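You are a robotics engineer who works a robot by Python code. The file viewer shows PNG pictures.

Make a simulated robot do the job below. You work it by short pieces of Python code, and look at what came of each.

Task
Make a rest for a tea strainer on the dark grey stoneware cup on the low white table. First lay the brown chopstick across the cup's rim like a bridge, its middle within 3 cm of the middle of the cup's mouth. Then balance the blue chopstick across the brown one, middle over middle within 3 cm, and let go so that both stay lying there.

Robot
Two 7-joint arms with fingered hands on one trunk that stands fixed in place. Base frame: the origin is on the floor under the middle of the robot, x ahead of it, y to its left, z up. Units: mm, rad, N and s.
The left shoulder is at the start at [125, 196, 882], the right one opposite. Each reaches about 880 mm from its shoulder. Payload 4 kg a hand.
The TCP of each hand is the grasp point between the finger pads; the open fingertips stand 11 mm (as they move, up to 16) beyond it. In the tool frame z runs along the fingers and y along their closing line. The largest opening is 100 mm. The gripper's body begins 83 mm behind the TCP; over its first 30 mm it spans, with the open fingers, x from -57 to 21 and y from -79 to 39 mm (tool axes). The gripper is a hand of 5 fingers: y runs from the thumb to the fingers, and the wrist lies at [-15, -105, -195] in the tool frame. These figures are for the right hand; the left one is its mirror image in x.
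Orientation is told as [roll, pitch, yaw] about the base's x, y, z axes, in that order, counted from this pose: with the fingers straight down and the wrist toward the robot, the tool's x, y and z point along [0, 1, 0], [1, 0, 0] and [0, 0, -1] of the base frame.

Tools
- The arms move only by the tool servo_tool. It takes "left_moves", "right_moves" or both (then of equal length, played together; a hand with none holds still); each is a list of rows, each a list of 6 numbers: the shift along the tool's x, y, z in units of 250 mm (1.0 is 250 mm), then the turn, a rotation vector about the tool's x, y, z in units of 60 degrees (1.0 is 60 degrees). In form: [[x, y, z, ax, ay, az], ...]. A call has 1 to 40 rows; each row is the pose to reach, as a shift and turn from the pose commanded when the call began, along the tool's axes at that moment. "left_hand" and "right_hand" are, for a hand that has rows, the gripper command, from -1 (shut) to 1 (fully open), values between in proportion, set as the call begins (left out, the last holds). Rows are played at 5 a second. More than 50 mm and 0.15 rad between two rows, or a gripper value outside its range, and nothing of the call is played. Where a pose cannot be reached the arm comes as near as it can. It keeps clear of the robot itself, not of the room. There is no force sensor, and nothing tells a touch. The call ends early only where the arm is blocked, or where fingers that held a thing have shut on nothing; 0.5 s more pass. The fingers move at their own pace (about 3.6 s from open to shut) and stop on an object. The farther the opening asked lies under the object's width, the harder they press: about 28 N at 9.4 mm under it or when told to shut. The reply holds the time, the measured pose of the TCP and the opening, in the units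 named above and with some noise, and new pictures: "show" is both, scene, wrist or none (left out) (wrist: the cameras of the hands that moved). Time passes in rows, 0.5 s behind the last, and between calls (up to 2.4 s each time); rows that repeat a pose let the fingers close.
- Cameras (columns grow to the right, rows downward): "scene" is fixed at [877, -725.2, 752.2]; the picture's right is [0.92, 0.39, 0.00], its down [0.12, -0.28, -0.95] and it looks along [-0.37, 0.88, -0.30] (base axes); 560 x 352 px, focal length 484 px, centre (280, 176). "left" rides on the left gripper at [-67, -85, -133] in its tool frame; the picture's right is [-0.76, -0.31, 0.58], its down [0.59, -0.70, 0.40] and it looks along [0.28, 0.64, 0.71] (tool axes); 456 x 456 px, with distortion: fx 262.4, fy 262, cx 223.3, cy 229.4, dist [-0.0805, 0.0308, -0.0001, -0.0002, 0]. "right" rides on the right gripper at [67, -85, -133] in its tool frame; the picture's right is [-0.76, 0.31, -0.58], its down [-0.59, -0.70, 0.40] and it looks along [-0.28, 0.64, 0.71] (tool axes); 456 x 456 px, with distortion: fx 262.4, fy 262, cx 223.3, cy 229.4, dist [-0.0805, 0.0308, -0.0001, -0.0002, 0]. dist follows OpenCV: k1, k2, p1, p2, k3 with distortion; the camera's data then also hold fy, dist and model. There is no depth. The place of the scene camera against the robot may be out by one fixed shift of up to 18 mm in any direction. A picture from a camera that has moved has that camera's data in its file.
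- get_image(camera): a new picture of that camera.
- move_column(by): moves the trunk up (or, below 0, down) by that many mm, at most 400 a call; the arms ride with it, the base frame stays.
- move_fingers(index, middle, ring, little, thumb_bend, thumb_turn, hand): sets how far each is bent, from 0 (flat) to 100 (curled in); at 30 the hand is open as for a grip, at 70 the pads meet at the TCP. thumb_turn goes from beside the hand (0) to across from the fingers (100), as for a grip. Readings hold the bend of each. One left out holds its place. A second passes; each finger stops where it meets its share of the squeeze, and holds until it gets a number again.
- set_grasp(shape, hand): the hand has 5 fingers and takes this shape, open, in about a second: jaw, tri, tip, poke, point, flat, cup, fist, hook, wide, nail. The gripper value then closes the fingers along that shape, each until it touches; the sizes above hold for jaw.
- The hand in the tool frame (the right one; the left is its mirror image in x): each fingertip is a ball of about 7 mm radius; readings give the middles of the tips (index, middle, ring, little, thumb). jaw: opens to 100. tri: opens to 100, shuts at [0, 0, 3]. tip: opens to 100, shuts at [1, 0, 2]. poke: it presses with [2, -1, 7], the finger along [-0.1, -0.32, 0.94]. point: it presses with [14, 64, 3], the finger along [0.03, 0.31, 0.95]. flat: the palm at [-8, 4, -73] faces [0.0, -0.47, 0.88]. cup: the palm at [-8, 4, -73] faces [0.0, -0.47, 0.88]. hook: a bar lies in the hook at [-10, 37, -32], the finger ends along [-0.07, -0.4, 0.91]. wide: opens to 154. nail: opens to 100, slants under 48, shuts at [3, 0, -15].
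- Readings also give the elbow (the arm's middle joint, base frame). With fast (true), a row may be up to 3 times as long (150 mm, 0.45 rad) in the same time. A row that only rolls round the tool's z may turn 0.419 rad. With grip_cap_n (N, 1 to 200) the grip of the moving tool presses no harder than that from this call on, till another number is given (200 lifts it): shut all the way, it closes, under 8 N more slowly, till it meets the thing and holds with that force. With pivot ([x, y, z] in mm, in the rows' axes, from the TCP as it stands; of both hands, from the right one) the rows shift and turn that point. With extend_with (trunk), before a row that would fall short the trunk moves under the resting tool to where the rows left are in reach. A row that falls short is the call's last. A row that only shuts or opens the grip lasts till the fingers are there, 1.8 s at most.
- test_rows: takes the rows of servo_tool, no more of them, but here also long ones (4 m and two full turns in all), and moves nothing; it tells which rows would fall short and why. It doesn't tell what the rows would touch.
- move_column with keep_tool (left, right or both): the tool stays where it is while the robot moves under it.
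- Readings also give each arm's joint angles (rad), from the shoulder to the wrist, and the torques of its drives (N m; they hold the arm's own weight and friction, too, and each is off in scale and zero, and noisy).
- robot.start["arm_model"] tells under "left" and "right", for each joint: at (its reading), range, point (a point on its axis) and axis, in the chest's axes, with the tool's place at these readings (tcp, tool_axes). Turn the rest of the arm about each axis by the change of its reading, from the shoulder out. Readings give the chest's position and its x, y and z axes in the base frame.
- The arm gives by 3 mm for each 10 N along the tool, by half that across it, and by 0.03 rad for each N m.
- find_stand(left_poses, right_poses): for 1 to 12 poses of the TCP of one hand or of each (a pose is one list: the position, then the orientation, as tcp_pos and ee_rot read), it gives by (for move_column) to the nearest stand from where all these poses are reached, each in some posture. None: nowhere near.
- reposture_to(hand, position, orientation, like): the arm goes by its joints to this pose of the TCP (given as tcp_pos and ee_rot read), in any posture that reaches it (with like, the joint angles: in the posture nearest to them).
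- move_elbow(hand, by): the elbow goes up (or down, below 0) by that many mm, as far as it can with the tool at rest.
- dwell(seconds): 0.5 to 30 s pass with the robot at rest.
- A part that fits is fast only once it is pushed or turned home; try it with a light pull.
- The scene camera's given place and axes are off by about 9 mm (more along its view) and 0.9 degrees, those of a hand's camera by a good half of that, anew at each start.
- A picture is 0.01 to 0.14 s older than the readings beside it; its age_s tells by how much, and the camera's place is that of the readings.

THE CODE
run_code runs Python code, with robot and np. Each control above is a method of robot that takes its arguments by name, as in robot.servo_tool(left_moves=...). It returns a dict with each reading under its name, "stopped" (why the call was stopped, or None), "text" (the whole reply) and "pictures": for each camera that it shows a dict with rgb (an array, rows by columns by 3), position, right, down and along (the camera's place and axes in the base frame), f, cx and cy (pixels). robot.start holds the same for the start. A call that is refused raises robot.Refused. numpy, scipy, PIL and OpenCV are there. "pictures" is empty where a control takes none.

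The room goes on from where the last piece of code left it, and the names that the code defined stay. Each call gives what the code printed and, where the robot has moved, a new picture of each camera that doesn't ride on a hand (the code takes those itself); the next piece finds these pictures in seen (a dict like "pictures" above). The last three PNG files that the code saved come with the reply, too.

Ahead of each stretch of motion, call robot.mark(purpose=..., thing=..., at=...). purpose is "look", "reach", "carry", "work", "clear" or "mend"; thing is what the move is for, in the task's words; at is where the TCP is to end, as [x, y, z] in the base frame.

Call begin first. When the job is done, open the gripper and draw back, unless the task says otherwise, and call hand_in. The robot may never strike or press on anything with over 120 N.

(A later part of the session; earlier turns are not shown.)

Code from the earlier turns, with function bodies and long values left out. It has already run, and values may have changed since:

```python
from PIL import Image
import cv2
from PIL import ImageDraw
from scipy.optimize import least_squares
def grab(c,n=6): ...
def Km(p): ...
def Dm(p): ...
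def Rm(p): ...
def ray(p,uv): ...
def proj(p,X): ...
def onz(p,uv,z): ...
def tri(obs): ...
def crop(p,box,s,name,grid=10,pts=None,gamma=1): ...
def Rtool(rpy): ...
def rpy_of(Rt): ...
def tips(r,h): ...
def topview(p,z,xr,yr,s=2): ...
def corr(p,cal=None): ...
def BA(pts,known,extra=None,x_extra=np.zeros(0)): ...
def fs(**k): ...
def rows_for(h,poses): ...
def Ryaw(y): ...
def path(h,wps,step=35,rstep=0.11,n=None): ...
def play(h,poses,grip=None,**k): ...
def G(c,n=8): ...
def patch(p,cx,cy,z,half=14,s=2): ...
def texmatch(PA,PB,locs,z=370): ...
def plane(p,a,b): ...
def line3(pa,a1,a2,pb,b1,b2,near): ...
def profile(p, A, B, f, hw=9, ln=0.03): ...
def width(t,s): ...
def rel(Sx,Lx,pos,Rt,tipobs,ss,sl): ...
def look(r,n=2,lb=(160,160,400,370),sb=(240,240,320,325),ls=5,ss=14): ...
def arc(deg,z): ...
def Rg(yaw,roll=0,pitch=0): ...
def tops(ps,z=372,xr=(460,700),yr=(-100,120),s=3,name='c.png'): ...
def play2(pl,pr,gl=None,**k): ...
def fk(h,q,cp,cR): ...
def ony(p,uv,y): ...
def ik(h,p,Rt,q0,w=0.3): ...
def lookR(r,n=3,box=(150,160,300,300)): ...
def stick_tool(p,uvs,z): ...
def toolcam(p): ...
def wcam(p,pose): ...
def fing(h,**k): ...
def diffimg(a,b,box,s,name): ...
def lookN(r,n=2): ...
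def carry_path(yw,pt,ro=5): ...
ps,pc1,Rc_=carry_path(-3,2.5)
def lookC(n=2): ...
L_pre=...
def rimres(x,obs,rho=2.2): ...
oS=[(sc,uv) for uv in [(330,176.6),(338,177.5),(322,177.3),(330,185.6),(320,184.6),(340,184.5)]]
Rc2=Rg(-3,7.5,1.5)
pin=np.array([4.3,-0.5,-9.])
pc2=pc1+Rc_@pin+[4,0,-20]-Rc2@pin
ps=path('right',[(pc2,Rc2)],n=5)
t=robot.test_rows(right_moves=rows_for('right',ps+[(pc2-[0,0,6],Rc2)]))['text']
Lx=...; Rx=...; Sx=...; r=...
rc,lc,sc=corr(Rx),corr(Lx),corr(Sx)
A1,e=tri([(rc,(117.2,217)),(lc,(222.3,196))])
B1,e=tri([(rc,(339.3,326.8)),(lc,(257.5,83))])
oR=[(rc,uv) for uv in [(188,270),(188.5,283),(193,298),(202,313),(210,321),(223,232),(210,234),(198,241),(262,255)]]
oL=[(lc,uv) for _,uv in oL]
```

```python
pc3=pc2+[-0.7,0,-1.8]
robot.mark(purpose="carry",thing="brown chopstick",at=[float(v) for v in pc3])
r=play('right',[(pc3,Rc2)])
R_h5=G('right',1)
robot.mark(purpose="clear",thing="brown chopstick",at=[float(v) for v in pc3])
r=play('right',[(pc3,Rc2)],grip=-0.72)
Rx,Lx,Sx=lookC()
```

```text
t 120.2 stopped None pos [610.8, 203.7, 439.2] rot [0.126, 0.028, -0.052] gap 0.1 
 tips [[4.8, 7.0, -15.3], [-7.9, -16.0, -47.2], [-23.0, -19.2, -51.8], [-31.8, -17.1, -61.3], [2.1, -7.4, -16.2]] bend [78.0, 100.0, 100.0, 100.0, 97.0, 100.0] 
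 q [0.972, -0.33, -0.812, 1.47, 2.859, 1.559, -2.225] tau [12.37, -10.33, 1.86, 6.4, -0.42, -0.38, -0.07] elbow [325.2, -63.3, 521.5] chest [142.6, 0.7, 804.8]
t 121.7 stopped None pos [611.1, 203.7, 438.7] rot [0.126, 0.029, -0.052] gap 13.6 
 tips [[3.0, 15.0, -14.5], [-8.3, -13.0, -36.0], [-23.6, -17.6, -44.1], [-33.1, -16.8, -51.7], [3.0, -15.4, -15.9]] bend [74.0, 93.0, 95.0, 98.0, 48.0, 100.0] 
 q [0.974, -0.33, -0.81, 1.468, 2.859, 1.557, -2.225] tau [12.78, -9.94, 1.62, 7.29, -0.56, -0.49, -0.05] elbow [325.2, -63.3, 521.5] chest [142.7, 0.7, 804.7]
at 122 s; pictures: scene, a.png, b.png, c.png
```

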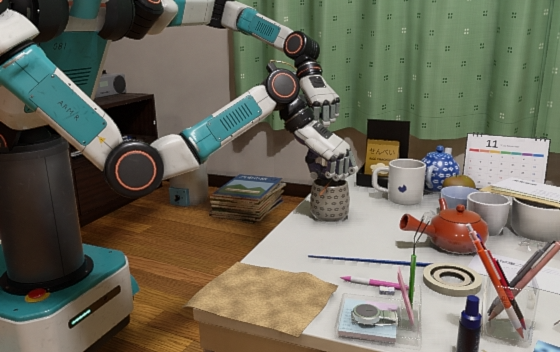

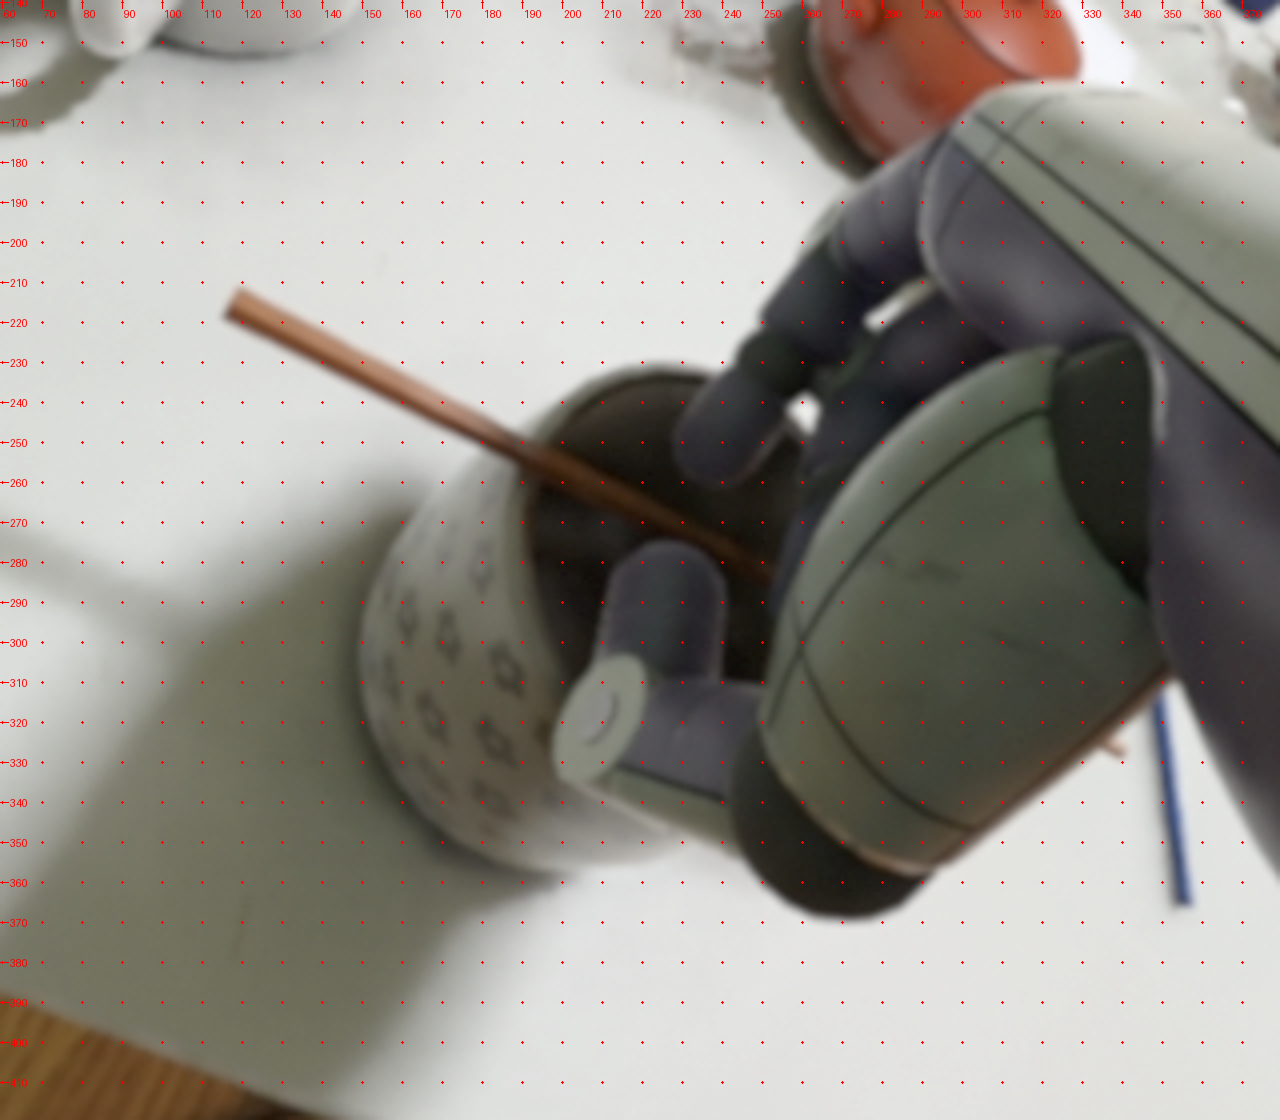

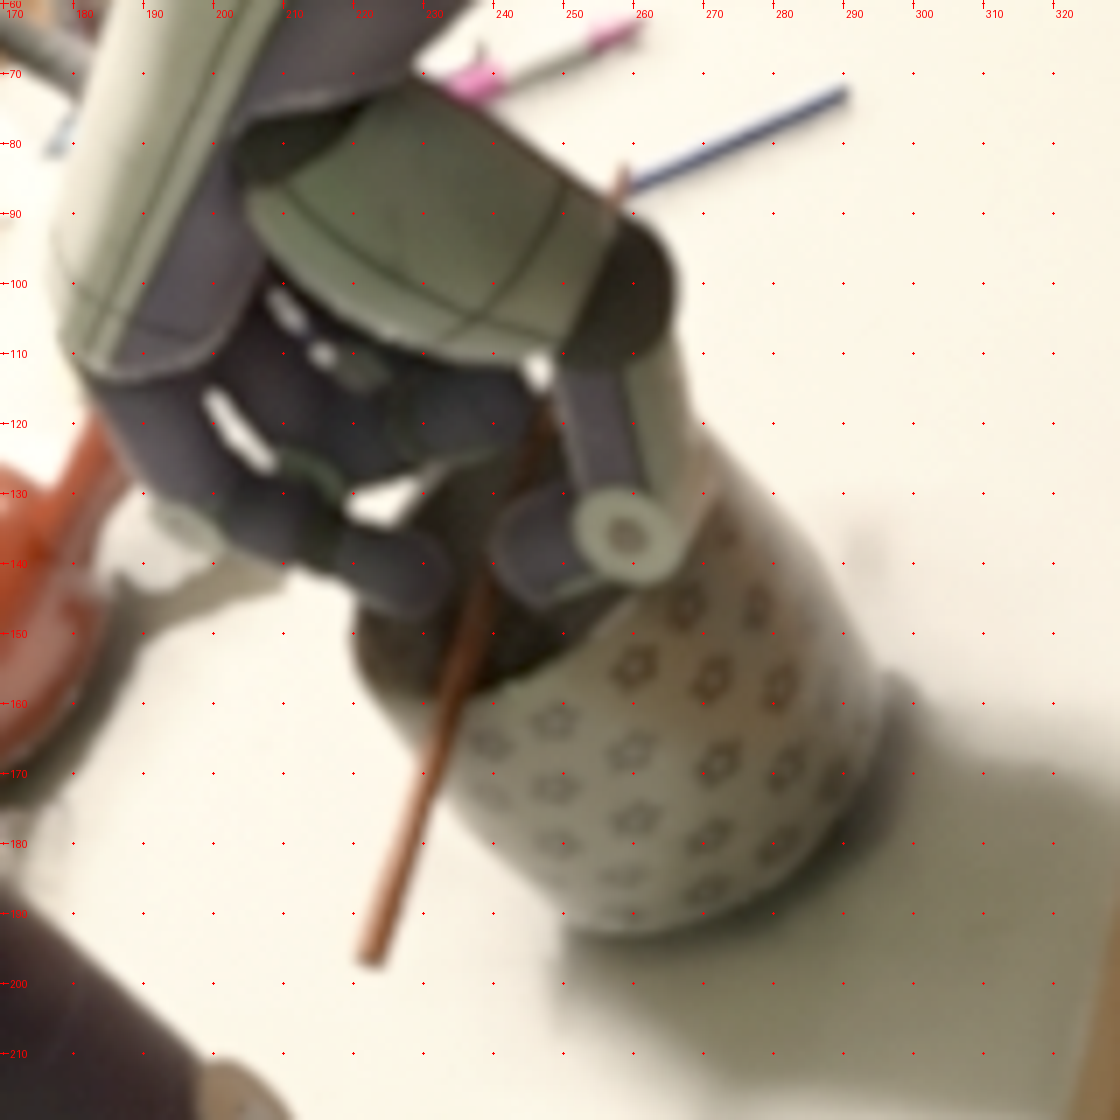

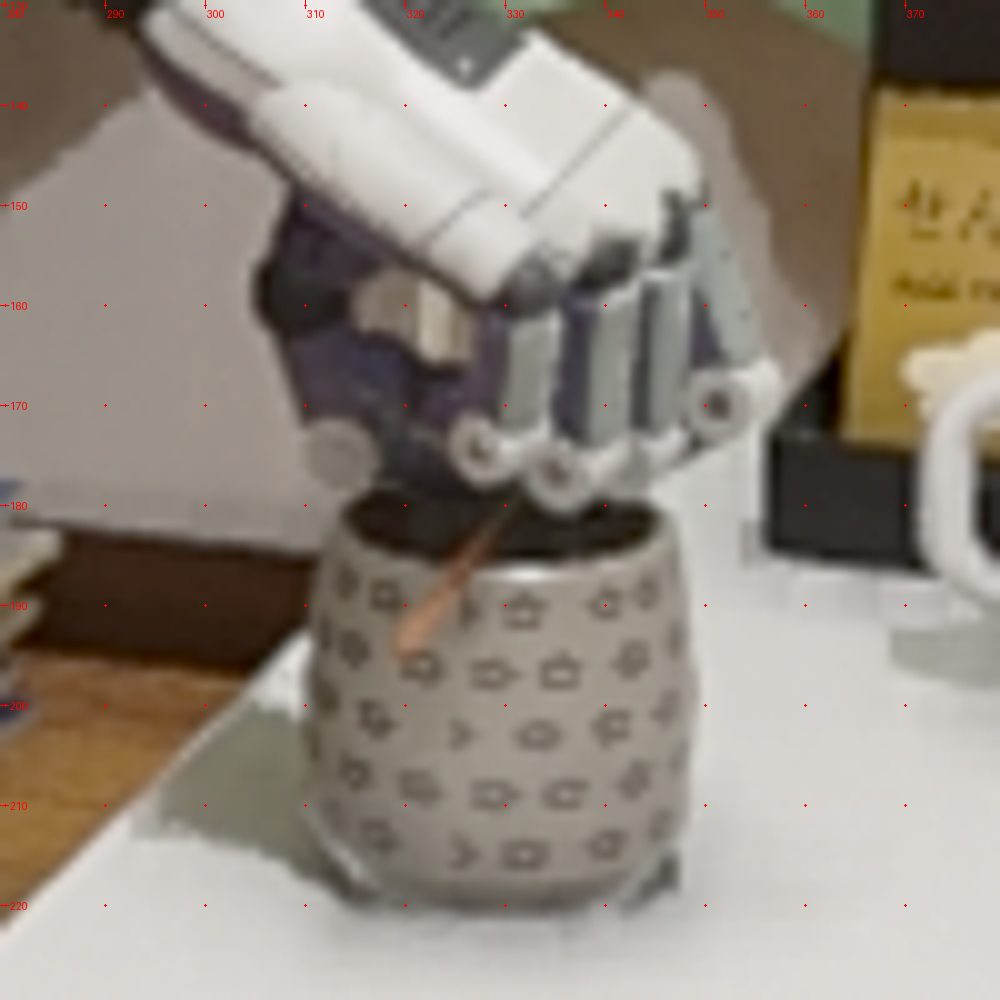

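```python
R_h6,L_h6,S_h6=Rx,Lx,Sx
for P_,R__ in [((450,0,500),(10,0,-30)),((450,-20,500),(20,0,-30)),((470,0,480),(10,20,-20)),((470,-20,480),(0,25,-20)),((480,-30,480),(20,20,-15)),((500,-60,480),(25,20,-20))]:
    Rk=Rg(*R__); P_=np.array(P_,float)
    w=wcam(Rx,(P_,Rk))
    ps=path('right',[(pc3+[0,0,14],Rc2),(pc3+[-20,-15,45],Rc2),(P_,Rk)],step=32)
    print(P_,R__,w['position'].round(),proj(w,[[612,196,446],[755,25,372],[490,196,450],[700,196,450]]).round().tolist(),len(ps),robot.test_rows(right_moves=rows_for('right',ps))['text'].split('\n')[0][:130])
print(tri([(lc,(191.5,115)),(sc,(403.5,222))]))
crop(L_pre,(120,60,240,190),8,'a.png',grid=10,gamma=.8)
crop(Sx,(380,190,500,300),8,'b.png',grid=10,gamma=.8)
```

```text
[450.   0. 500.] (10, 0, -30) [302.  40. 572.] [[89.0, 143.0], [186.0, 238.0], [0.0, 137.0], [124.0, 142.0]] 12 right hand would fall short: row 12 (row 12: joint 4 at its end (1 is at the shoulder); short by 12.0 mm and 0.035 rad; the last p
[450. -20. 500.] (20, 0, -30) [297.  -6. 572.] [[111.0, 149.0], [200.0, 249.0], [28.0, 131.0], [146.0, 153.0]] 12 right hand would fall short: row 11, 12 (row 11: joint 4 at its end (1 is at the shoulder); short by 24.0 mm and 0.087 rad; the la
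[470.   0. 480.] (10, 20, -20) [340.  -6. 589.] [[120.0, 158.0], [244.0, 228.0], [28.0, 175.0], [159.0, 148.0]] 11 right hand would fall short: row 9, 10, 11 (row 9: the arm would meet the robot's body; short by 12.0 mm and 0.035 rad; another po
[470. -20. 480.] (0, 25, -20) [340. -16. 589.] [[78.0, 163.0], [217.0, 217.0], [-23.0, 191.0], [118.0, 147.0]] 12 right hand would fall short: row 10, 11, 12 (row 10: joint 5 at its end (1 is at the shoulder); short by 7.0 mm and 0.017 rad; the
[480. -30. 480.] (20, 20, -15) [362. -56. 599.] [[135.0, 142.0], [259.0, 221.0], [41.0, 150.0], [179.0, 135.0]] 12 right hand would fall short: row 9, 10, 11, 12 (row 9: the arm would meet the robot's body; short by 30.0 mm and 0.087 rad; anothe
[500. -60. 480.] (25, 20, -20) [ 376. -100.  589.] [[123.0, 148.0], [245.0, 234.0], [25.0, 144.0], [169.0, 146.0]] 13 right hand would fall short: row 9, 10, 11, 12, 13 (row 9: the arm would meet the robot's body; short by 28.0 mm and 0.087 rad; an
(array([777.05584821,  99.20673955, 417.57138001]), [array([1.3, 0. ]), array([ 1. , -0.8])])
at 122 s; pictures: scene, a.png, b.png
```

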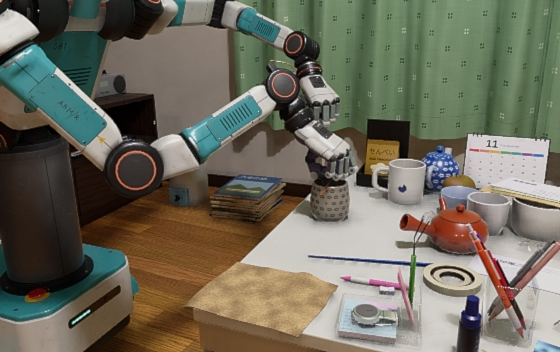

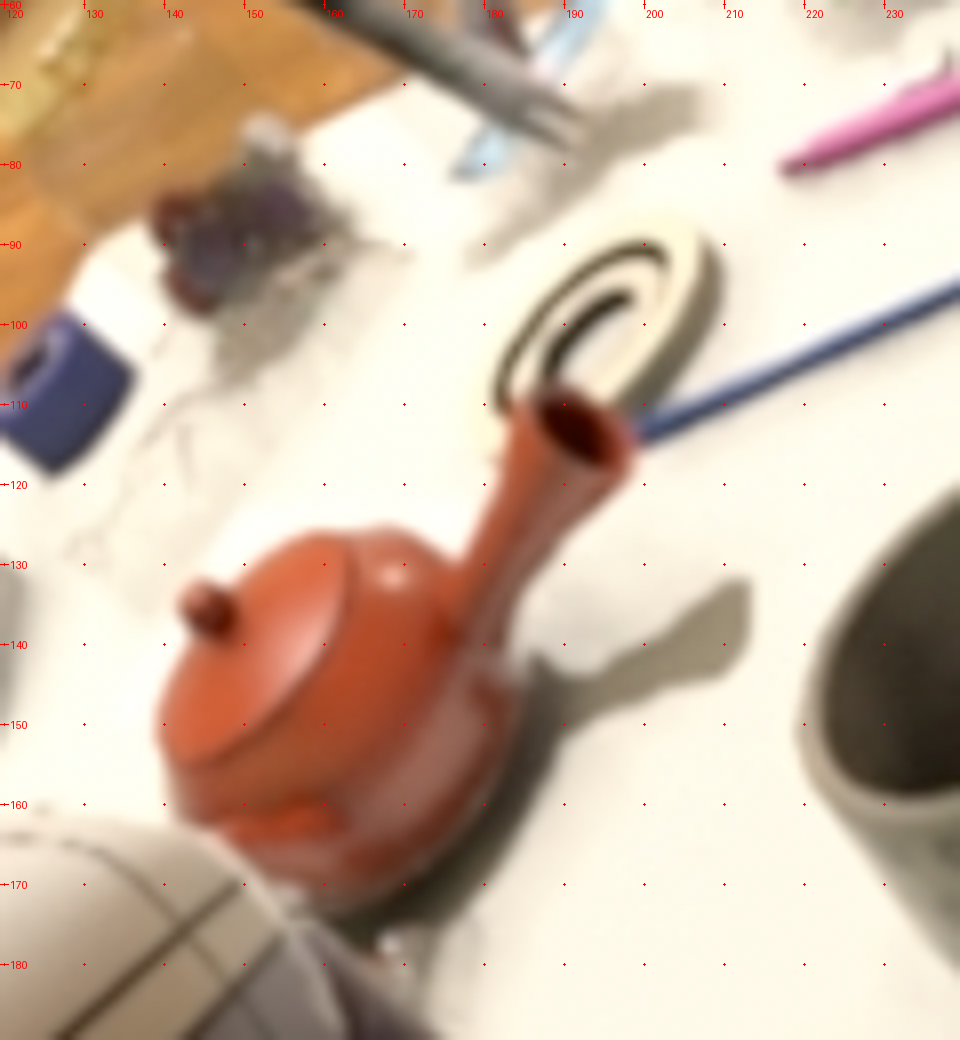

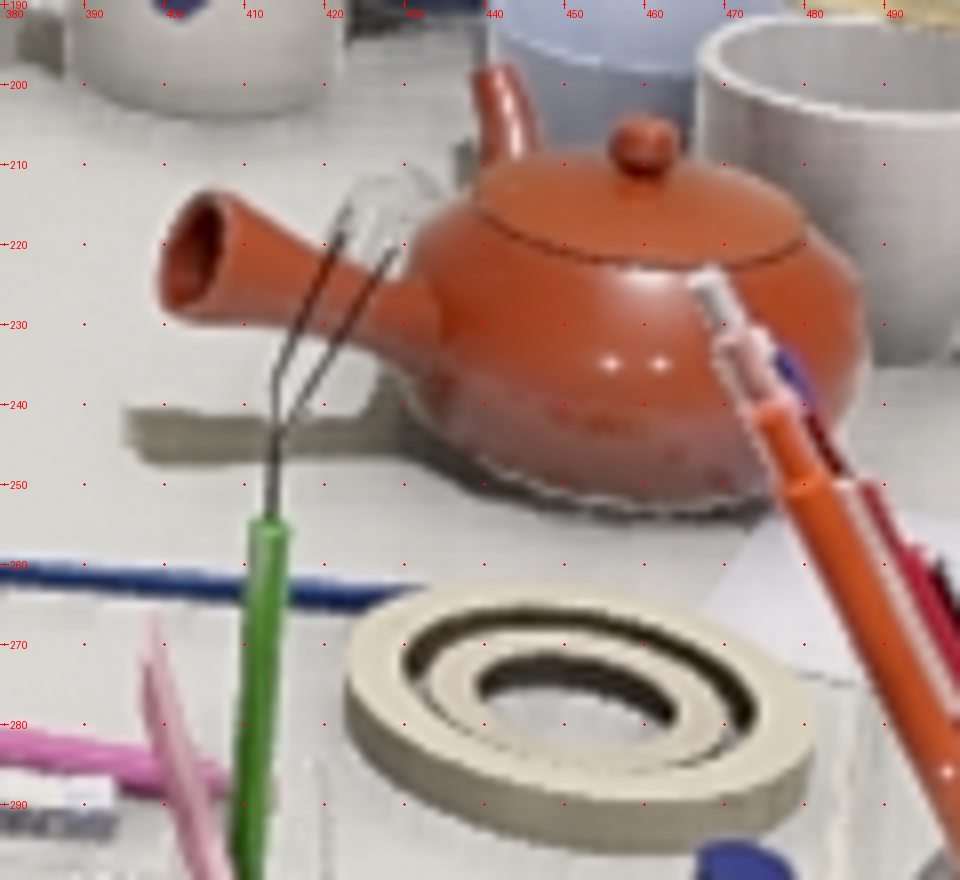

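```python
for P_,R__ in [((490,-30,470),(0,0,-25)),((500,-50,470),(8,0,-25)),((490,-40,460),(10,5,-25)),((480,-40,450),(15,5,-25)),((500,-40,460),(5,10,-20))]:
    Rk=Rg(*R__); P_=np.array(P_,float)
    w=wcam(Rx,(P_,Rk))
    ps=path('right',[(pc3+[0,0,14],Rc2),(pc3+[-20,-12,40],Rg(-3,7,-2)),(P_,Rk)],step=28)
    print(P_,R__,w['position'].round(),proj(w,[[612,196,446],[755,25,372],[490,196,450],[700,196,450]]).round().tolist(),len(ps),robot.test_rows(right_moves=rows_for('right',ps))['text'].split('\n')[0][:130])
```

```text
[490. -30. 470.] (0, 0, -25) [358.  35. 554.] [[17.0, 69.0], [163.0, 193.0], [-250.0, 2.0], [74.0, 72.0]] 14 every row is in reach
[500. -50. 470.] (8, 0, -25) [360.  -4. 554.] [[33.0, 69.0], [171.0, 200.0], [-208.0, -13.0], [91.0, 79.0]] 14 every row is in reach
[490. -40. 460.] (10, 5, -25) [348. -11. 549.] [[67.0, 93.0], [194.0, 208.0], [-83.0, 56.0], [116.0, 99.0]] 14 every row is in reach
[480. -40. 450.] (15, 5, -25) [336. -23. 539.] [[98.0, 96.0], [211.0, 211.0], [-20.0, 59.0], [141.0, 104.0]] 14 every row is in reach
[500. -40. 460.] (5, 10, -20) [369. -10. 564.] [[46.0, 93.0], [195.0, 197.0], [-139.0, 74.0], [101.0, 91.0]] 14 right hand would fall short: row 14 (row 14: joint 5 at its end (1 is at the shoulder); short by 5.0 mm and 0.0 rad; another postu
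at 122 s; pictures: scene
```

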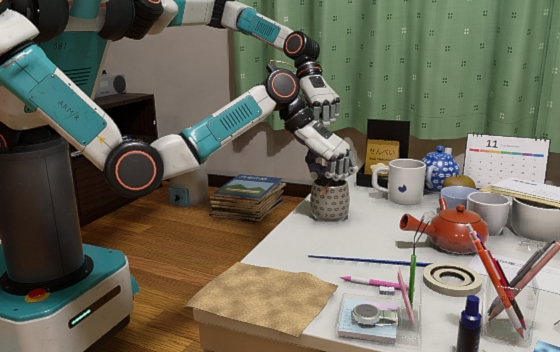

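```python
Rk=Rg(15,5,-25); P_=np.array([480,-40,452.])
ps=path('right',[(pc3+[0,0,16],Rc2),(pc3+[-22,-12,44],Rg(-3,7,-2)),(np.array([525,70,480.]),Rg(5,6,-15)),(P_,Rk)],step=28)
t=robot.test_rows(right_moves=rows_for('right',ps))['text']; print(t)
if t.startswith('every'):
    robot.mark(purpose="clear",thing="brown chopstick",at=[float(v) for v in P_])
    r=play('right',ps)
    Rx=G('right',4);Lx=G('left',4);Sx=G('scene',4)
    crop(Rx,(0,30,260,290),4,'a.png',grid=10,gamma=.8)
    crop(Lx,(170,60,330,220),7,'b.png',grid=10,gamma=.7)
    crop(Sx,(280,130,380,230),10,'c.png',grid=10,gamma=.7)
```

```text
every row is in reach
right fingertips at the last pose, as now bent (base frame): [[487.0, -36.0, 472.0], [457.0, -58.0, 479.0], [455.0, -74.0, 483.0], [455.0, -85.0, 490.0], [460.0, -43.0, 460.0]]
t 125.2 stopped None pos [480.2, -39.4, 453.9] rot [0.089, -0.433, 0.26] gap 13.9 
 tips [[3.0, 15.0, -14.5], [-9.7, -12.4, -31.8], [-23.2, -16.0, -42.1], [-32.9, -16.2, -49.1], [3.0, -15.4, -15.9]] bend [74.0, 91.0, 94.0, 96.0, 48.0, 100.0] 
 q [0.637, 0.754, -1.044, 2.473, 2.758, 1.173, -2.035] tau [5.43, 3.91, 4.36, 7.09, -0.83, -0.36, -0.06] elbow [213.8, -409.1, 530.0] chest [142.0, 0.0, 804.1]
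at 125 s; pictures: scene, a.png, b.png, c.png
```

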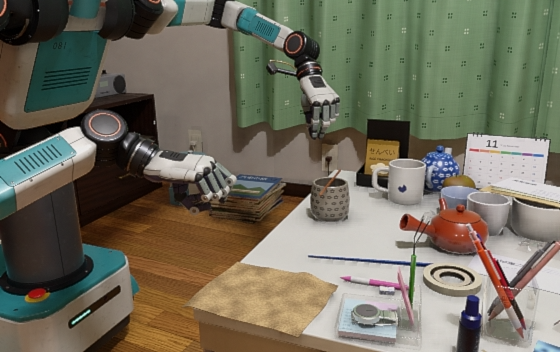

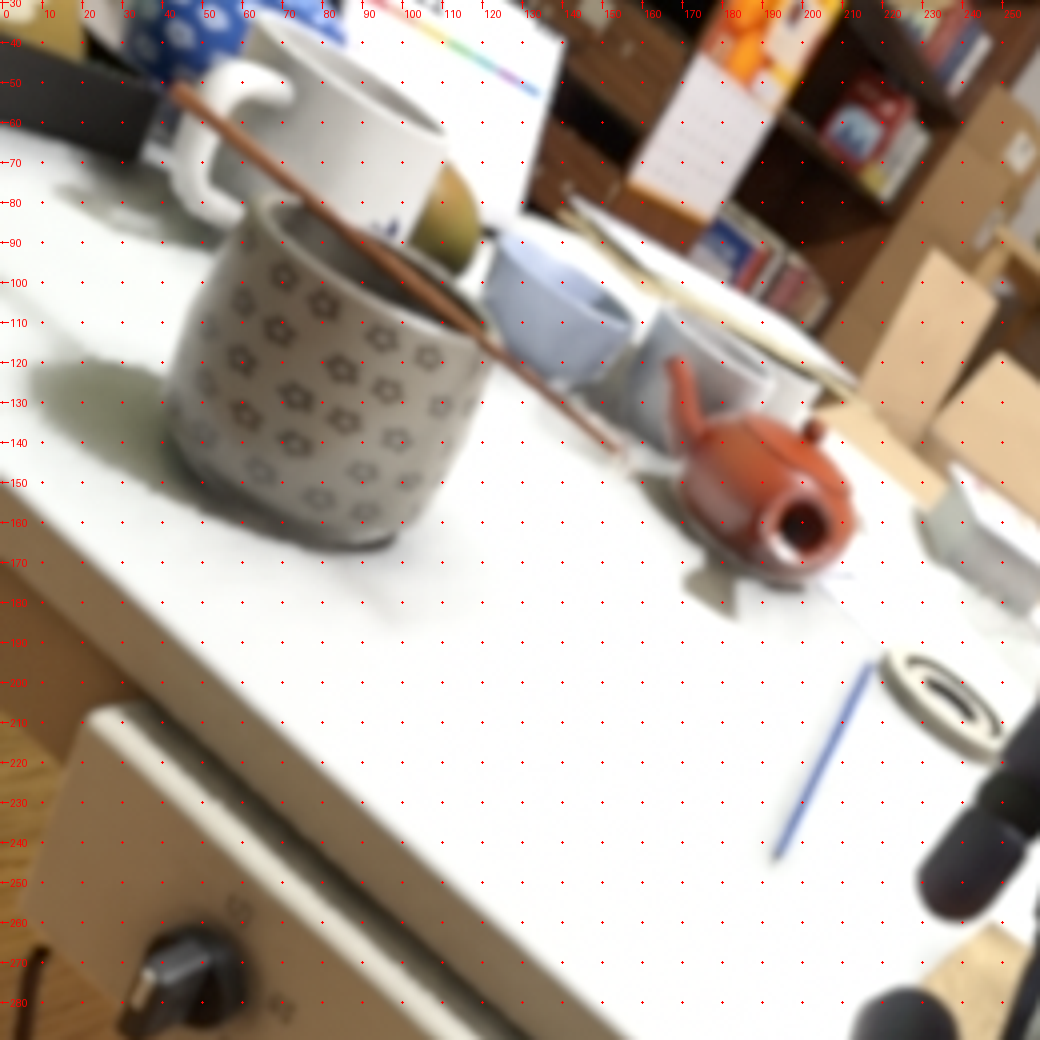

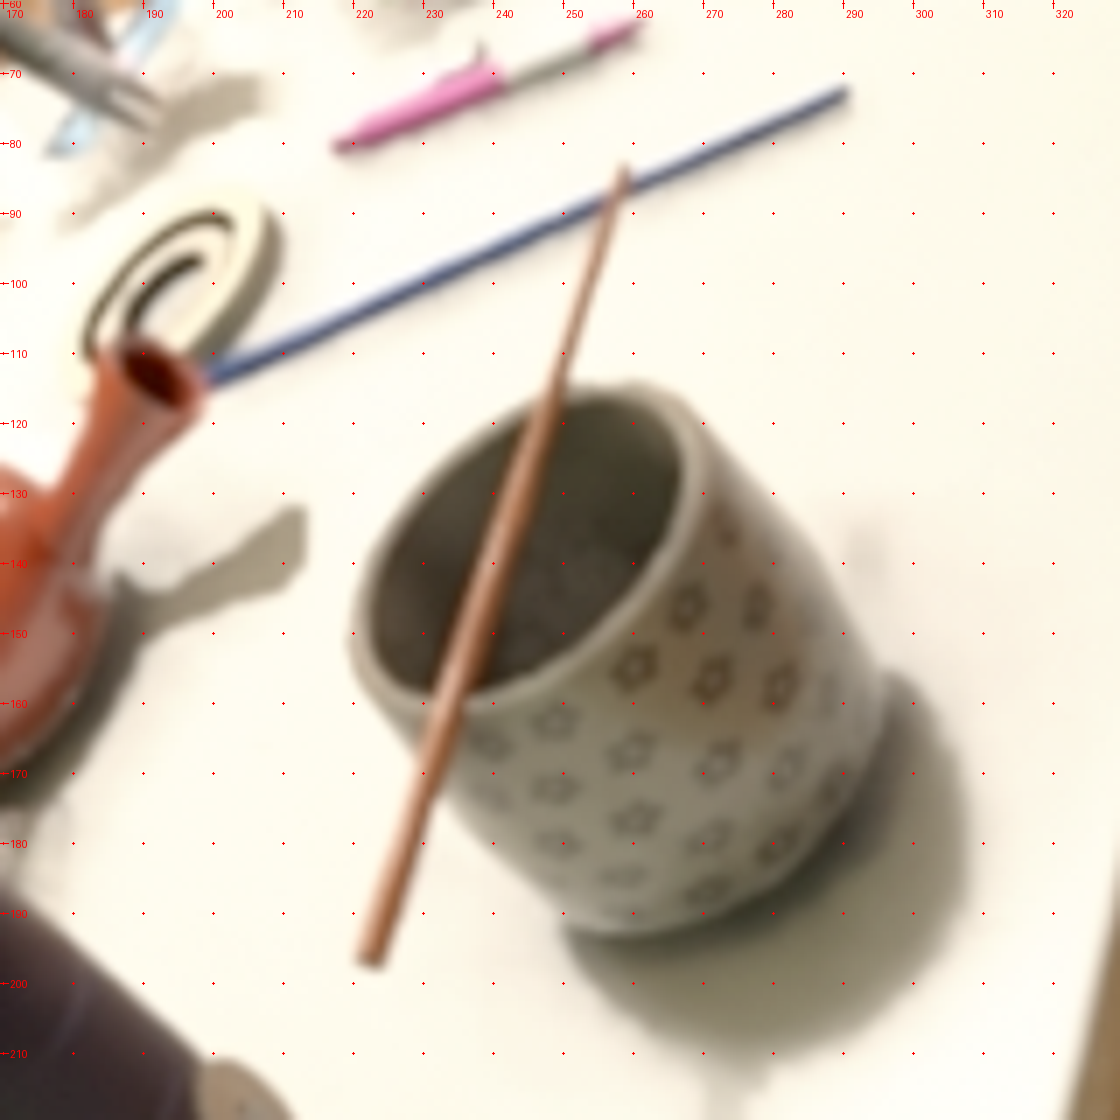

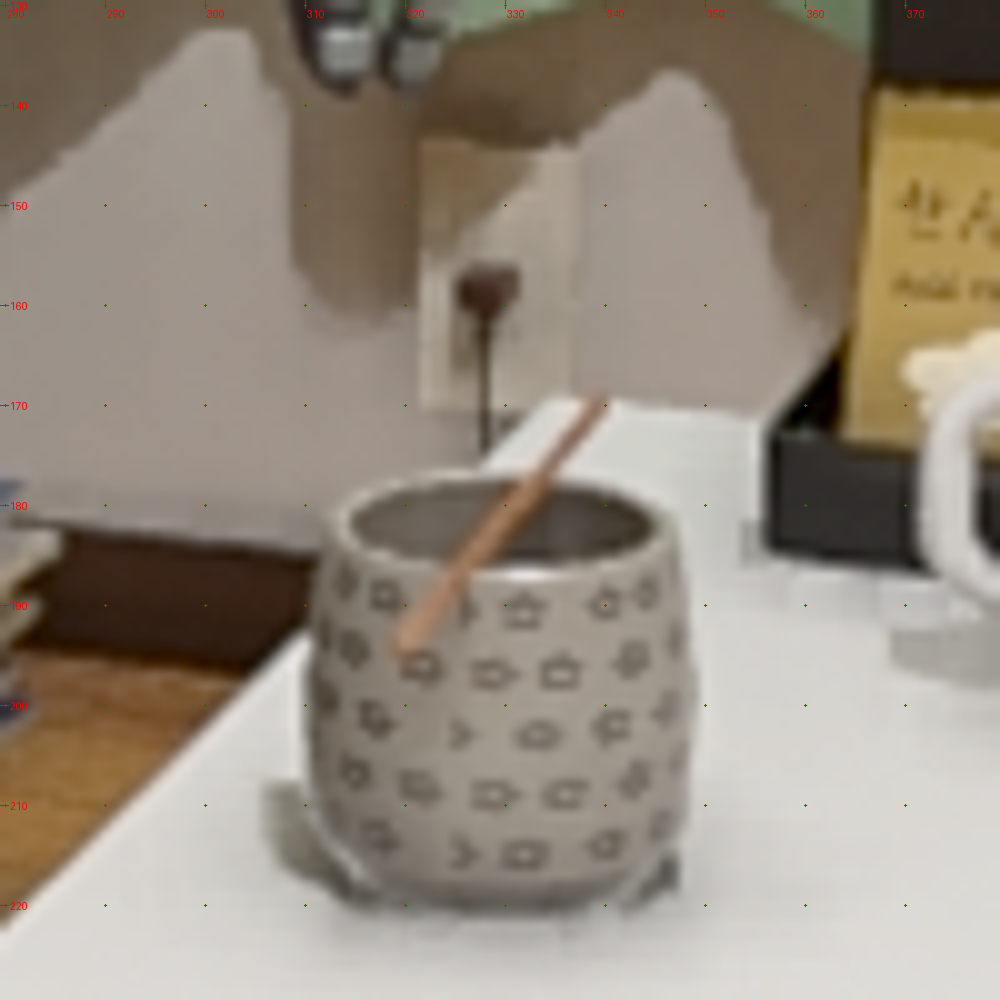

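```python
R_b0,L_b0,S_b0=Rx,Lx,Sx
rc,lc,sc=corr(Rx),corr(Lx),corr(Sx)
A1,e=tri([(rc,(43.5,52)),(lc,(222.6,196.3)),(sc,(339.3,169.6))]); print(A1,e)
B1,e=tri([(rc,(155.5,144.3)),(lc,(258.9,83.3)),(sc,(319.6,194.3))]); print(B1,e,np.linalg.norm(A1-B1),(A1+B1)/2)
oR=[(rc,uv) for uv in [(75,90),(85,98),(97,105.5),(108,110.5),(105,95),(115,102.5),(69,77.5)]]
oL=[(lc,uv) for uv in [(227,158.5),(245,156.7),(255,149.5),(264,138),(267.5,128),(220.5,145),(224.5,136),(233,125.5),(243,118),(258,114.3)]]
s=least_squares(rimres,[609,196,441,35],args=(oR+oL+oS,),diff_step=1e-4); print(s.x.round(1),s.fun.round(1))
Bt_,e=tri([(rc,(193.3,244.7)),(lc,(290.5,72.7)),(sc,(308,256))]); print(Bt_,e)
print(onz(rc,(216.8,195.3),372.5))
yb=-78.6; Rb=Rg(yb)
wp=[(np.array([590,230,505.]),Rg(-58)),(np.array([680,90,490.]),Rg(-72)),(np.array([745,25,430.]),Rb)]
ps=path('left',wp,step=32); print(len(ps))
ex=[(np.array([755,25,z]),Rb) for z in (400,358,400,440)]+[(np.array([700,100,480.]),Rg(-82)),(np.array([650,170,480.]),Rg(-85)),(np.array([615,196,470.]),Rg(-87)),(np.array([615,196,440.]),Rg(-87))]
print(robot.test_rows(left_moves=rows_for('left',ps+ex))['text'])
print(r['left_joint angles'],r['left_elbow'])
```

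```text
[608.65929965 279.34457989 446.85985815] [array([-1.7,  1. ]), array([-0.4, -1.2]), array([ 0.4, -0.5])]
[618.15613959 107.65684744 446.05295661] [array([-2.2,  0.2]), array([-0.4, -2.3]), array([0.7, 0.5])] 171.95208208698634 [613.40771962 193.50071367 446.45640738]
[611.3 199.9 443.3  32.5] [ 3.8  2.8  1.9  1.1  1.   1.7  0.5 -0.6 -0.9 -0.8 -1.1 -1.9 -0.5 -0.7 -0.5  0.   0.3 -2.1 -2.6 -2.  -0.5 -1.4 -0. ]
[631.74698228   0.71461366 370.94313717] [array([-1.2,  0.2]), array([ 0.4, -1.4]), array([0.9, 0.2])]
[846.21134957  42.16945242 372.5       ]
17
every row is in reach
left fingertips at the last pose, as now bent (base frame): [[607.0, 184.0, 438.0], [624.0, 185.0, 437.0], [637.0, 213.0, 482.0], [647.0, 214.0, 490.0], [614.0, 208.0, 438.0]]
[1.218, 1.656, -1.066, 2.012, 1.862, -0.667, -0.628] [168.5, 540.5, 807.0]
at 125 s; pictures: scene
```

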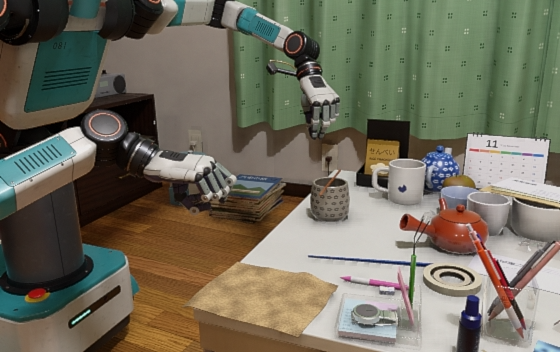

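```python
robot.mark(purpose="reach",thing="blue chopstick",at=[745.,25.,430.])
r=robot.set_grasp(shape='nail',hand='left')
r=play('left',ps,grip=-0.68)
Rx=G('right',3);Lx=G('left',6);Sx=G('scene',3)
crop(Lx,(0,100,456,456),3,'a.png',grid=20,gamma=.8)
crop(Rx,(100,50,280,270),5,'b.png',grid=10,gamma=.8)
crop(Sx,(290,100,490,300),5,'c.png',grid=10,gamma=.7)
```

```text
t 130.0 stopped None pos [745.7, 25.2, 430.3] rot [-0.001, 0.004, -1.369] gap 16.1 
 tips [[-3.2, 16.5, -15.1], [9.0, -11.8, -31.9], [23.3, -16.4, -41.2], [32.8, -16.0, -49.1], [-1.9, -16.3, -15.3]] bend [73.0, 91.0, 94.0, 96.0, 48.0, 100.0] 
 q [1.564, 0.328, -1.096, 1.014, 1.513, -1.124, -0.911] tau [14.83, 0.47, 3.08, 3.31, 0.8, 0.41, 0.02] elbow [458.3, 277.8, 645.5] chest [142.0, -0.2, 803.9]
at 130 s; pictures: scene, a.png, b.png, c.png
```

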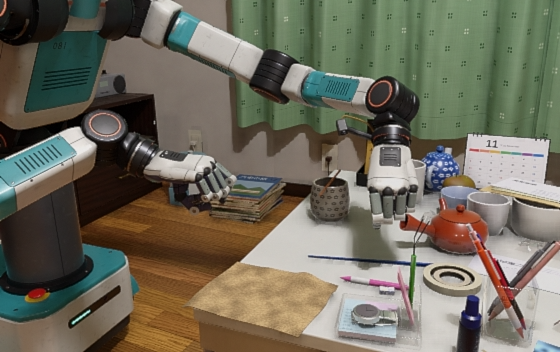

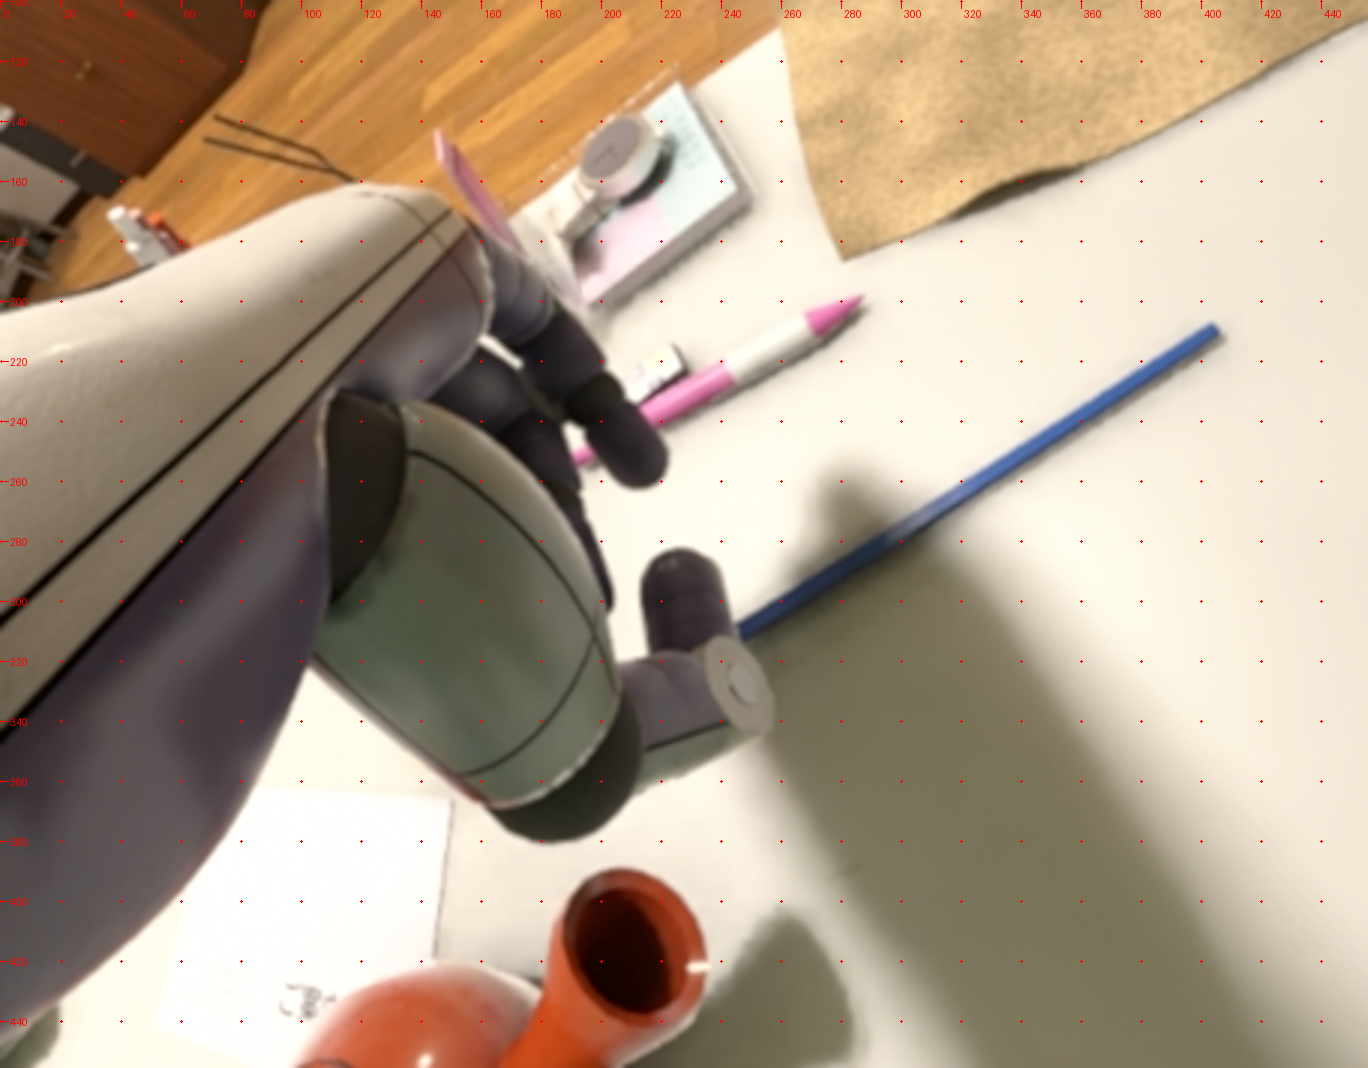

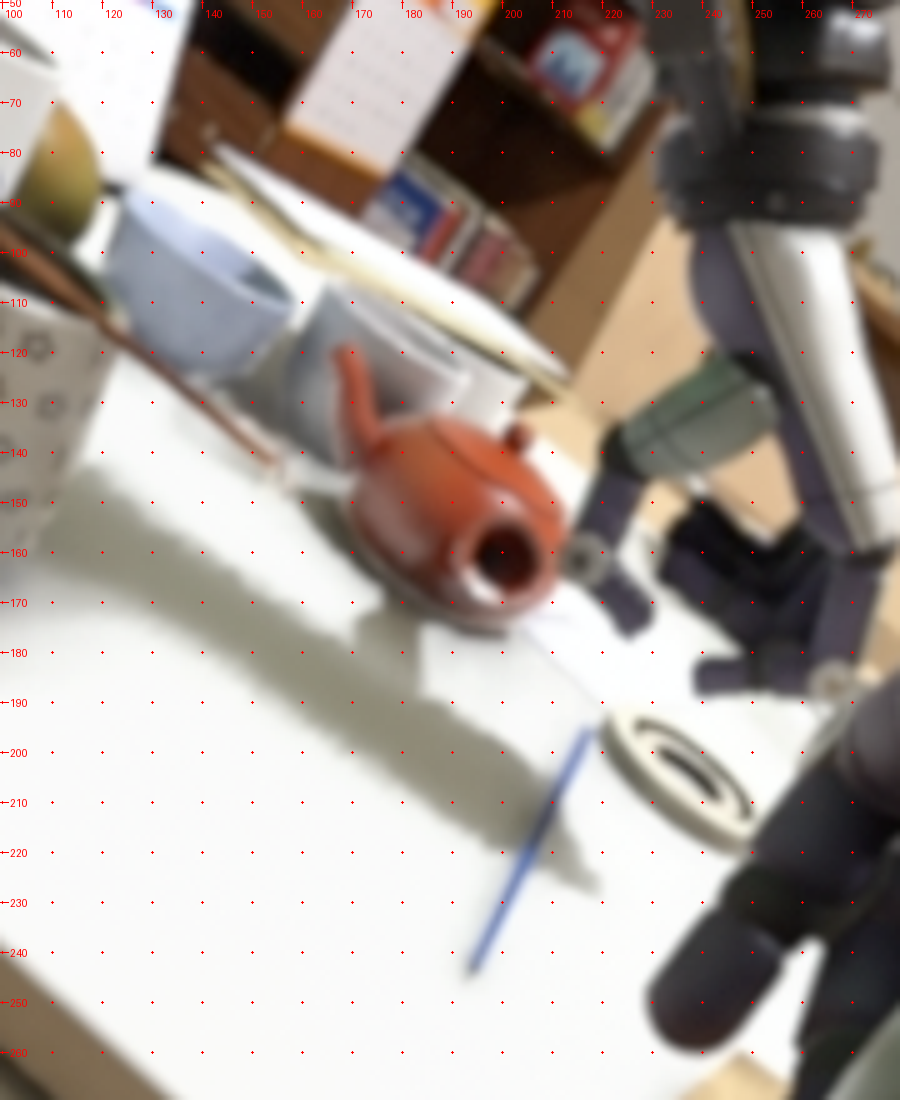

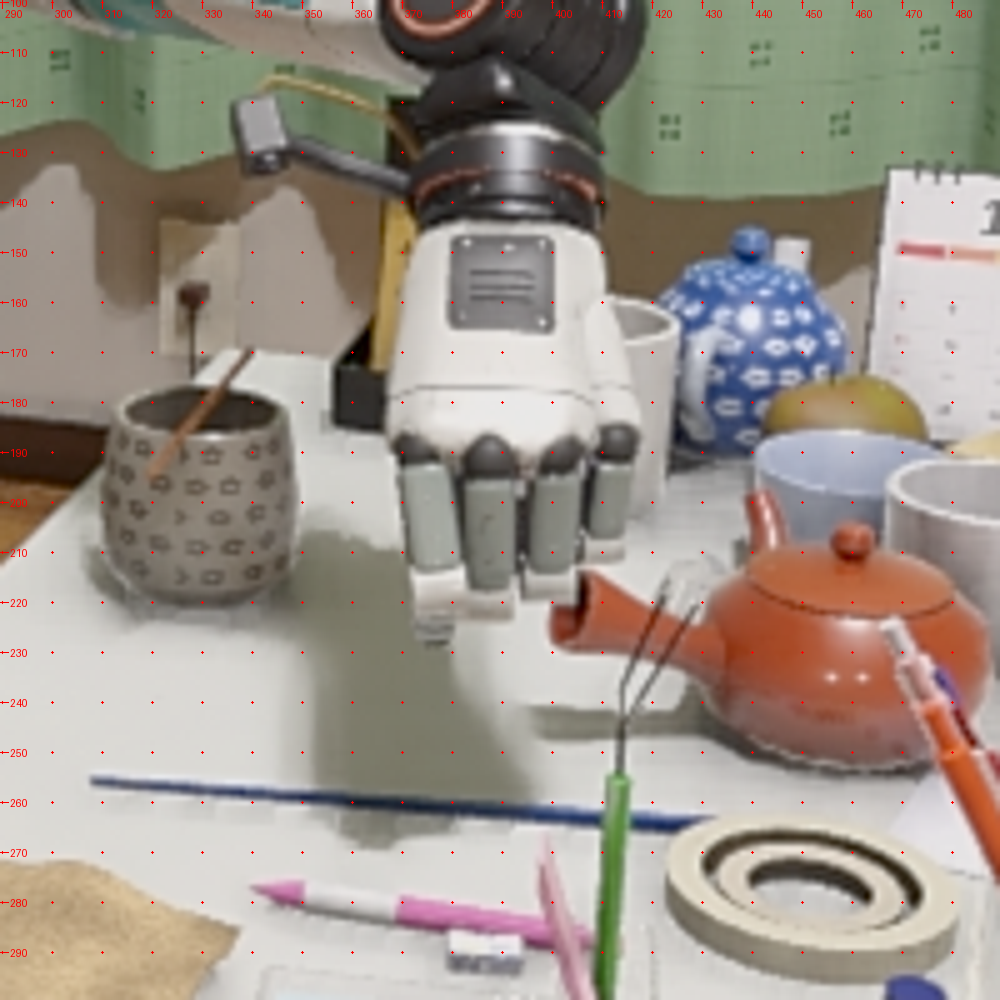

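```python
L_c0,R_c0,S_c0=Lx,Rx,Sx
lc=corr(Lx)
for uv in [(405,209),(330,257),(280,289),(248,309.5)]: print(onz(lc,uv,371.7).round(1))
BT=np.array([630.5,0,371.3]); BK=np.array([837,41.3,372.3]); ub=(BK-BT)/np.linalg.norm(BK-BT)
def strip(p,A,u,s0=-15,s1=230,hw=10,k=5):
    s=np.arange(s0,s1,1/k); t=np.arange(-hw,hw,1/k)
    n=np.cross(u,A-p['position']); n/=np.linalg.norm(n)
    if n[2]<0:n=-n
    X=A+s[None,:,None]*u-t[:,None,None]*n
    uv=proj(p,X.reshape(-1,3)).astype(np.float32).reshape(len(t),len(s),2)
    return cv2.remap(p['rgb'].astype(np.float32),uv[...,0],uv[...,1],cv2.INTER_CUBIC),np.degrees(np.arccos(n[2]))
names=['L1','L2','R2','L3','L10','L17','L26','R26','L29','L30','R30','L31','L33','L_b0','L_c0','S_b0']
ims=[]
for k in names:
    p=globals()[k]
    if 'cam' not in p: p=dict(p,cam={'L':'left','R':'right','S':'scene'}[k[0]])
    q=corr(p); im,el=strip(q,BT,ub,hw=8); im=Image.fromarray(np.clip(im,0,255).astype(np.uint8)); ImageDraw.Draw(im).text((2,2),f"{k} {el:.0f} {np.linalg.norm(q['position']-BT-100*ub):.0f}",fill='red'); ims.append(np.array(im))
Image.fromarray(np.vstack(ims)).save('a.png')
```

```text
[631.1   1.4 371.7]
[690.3  12.5 371.7]
[735.   21.4 371.7]
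[766.5  28.  371.7]
at 130 s; pictures: a.png
```

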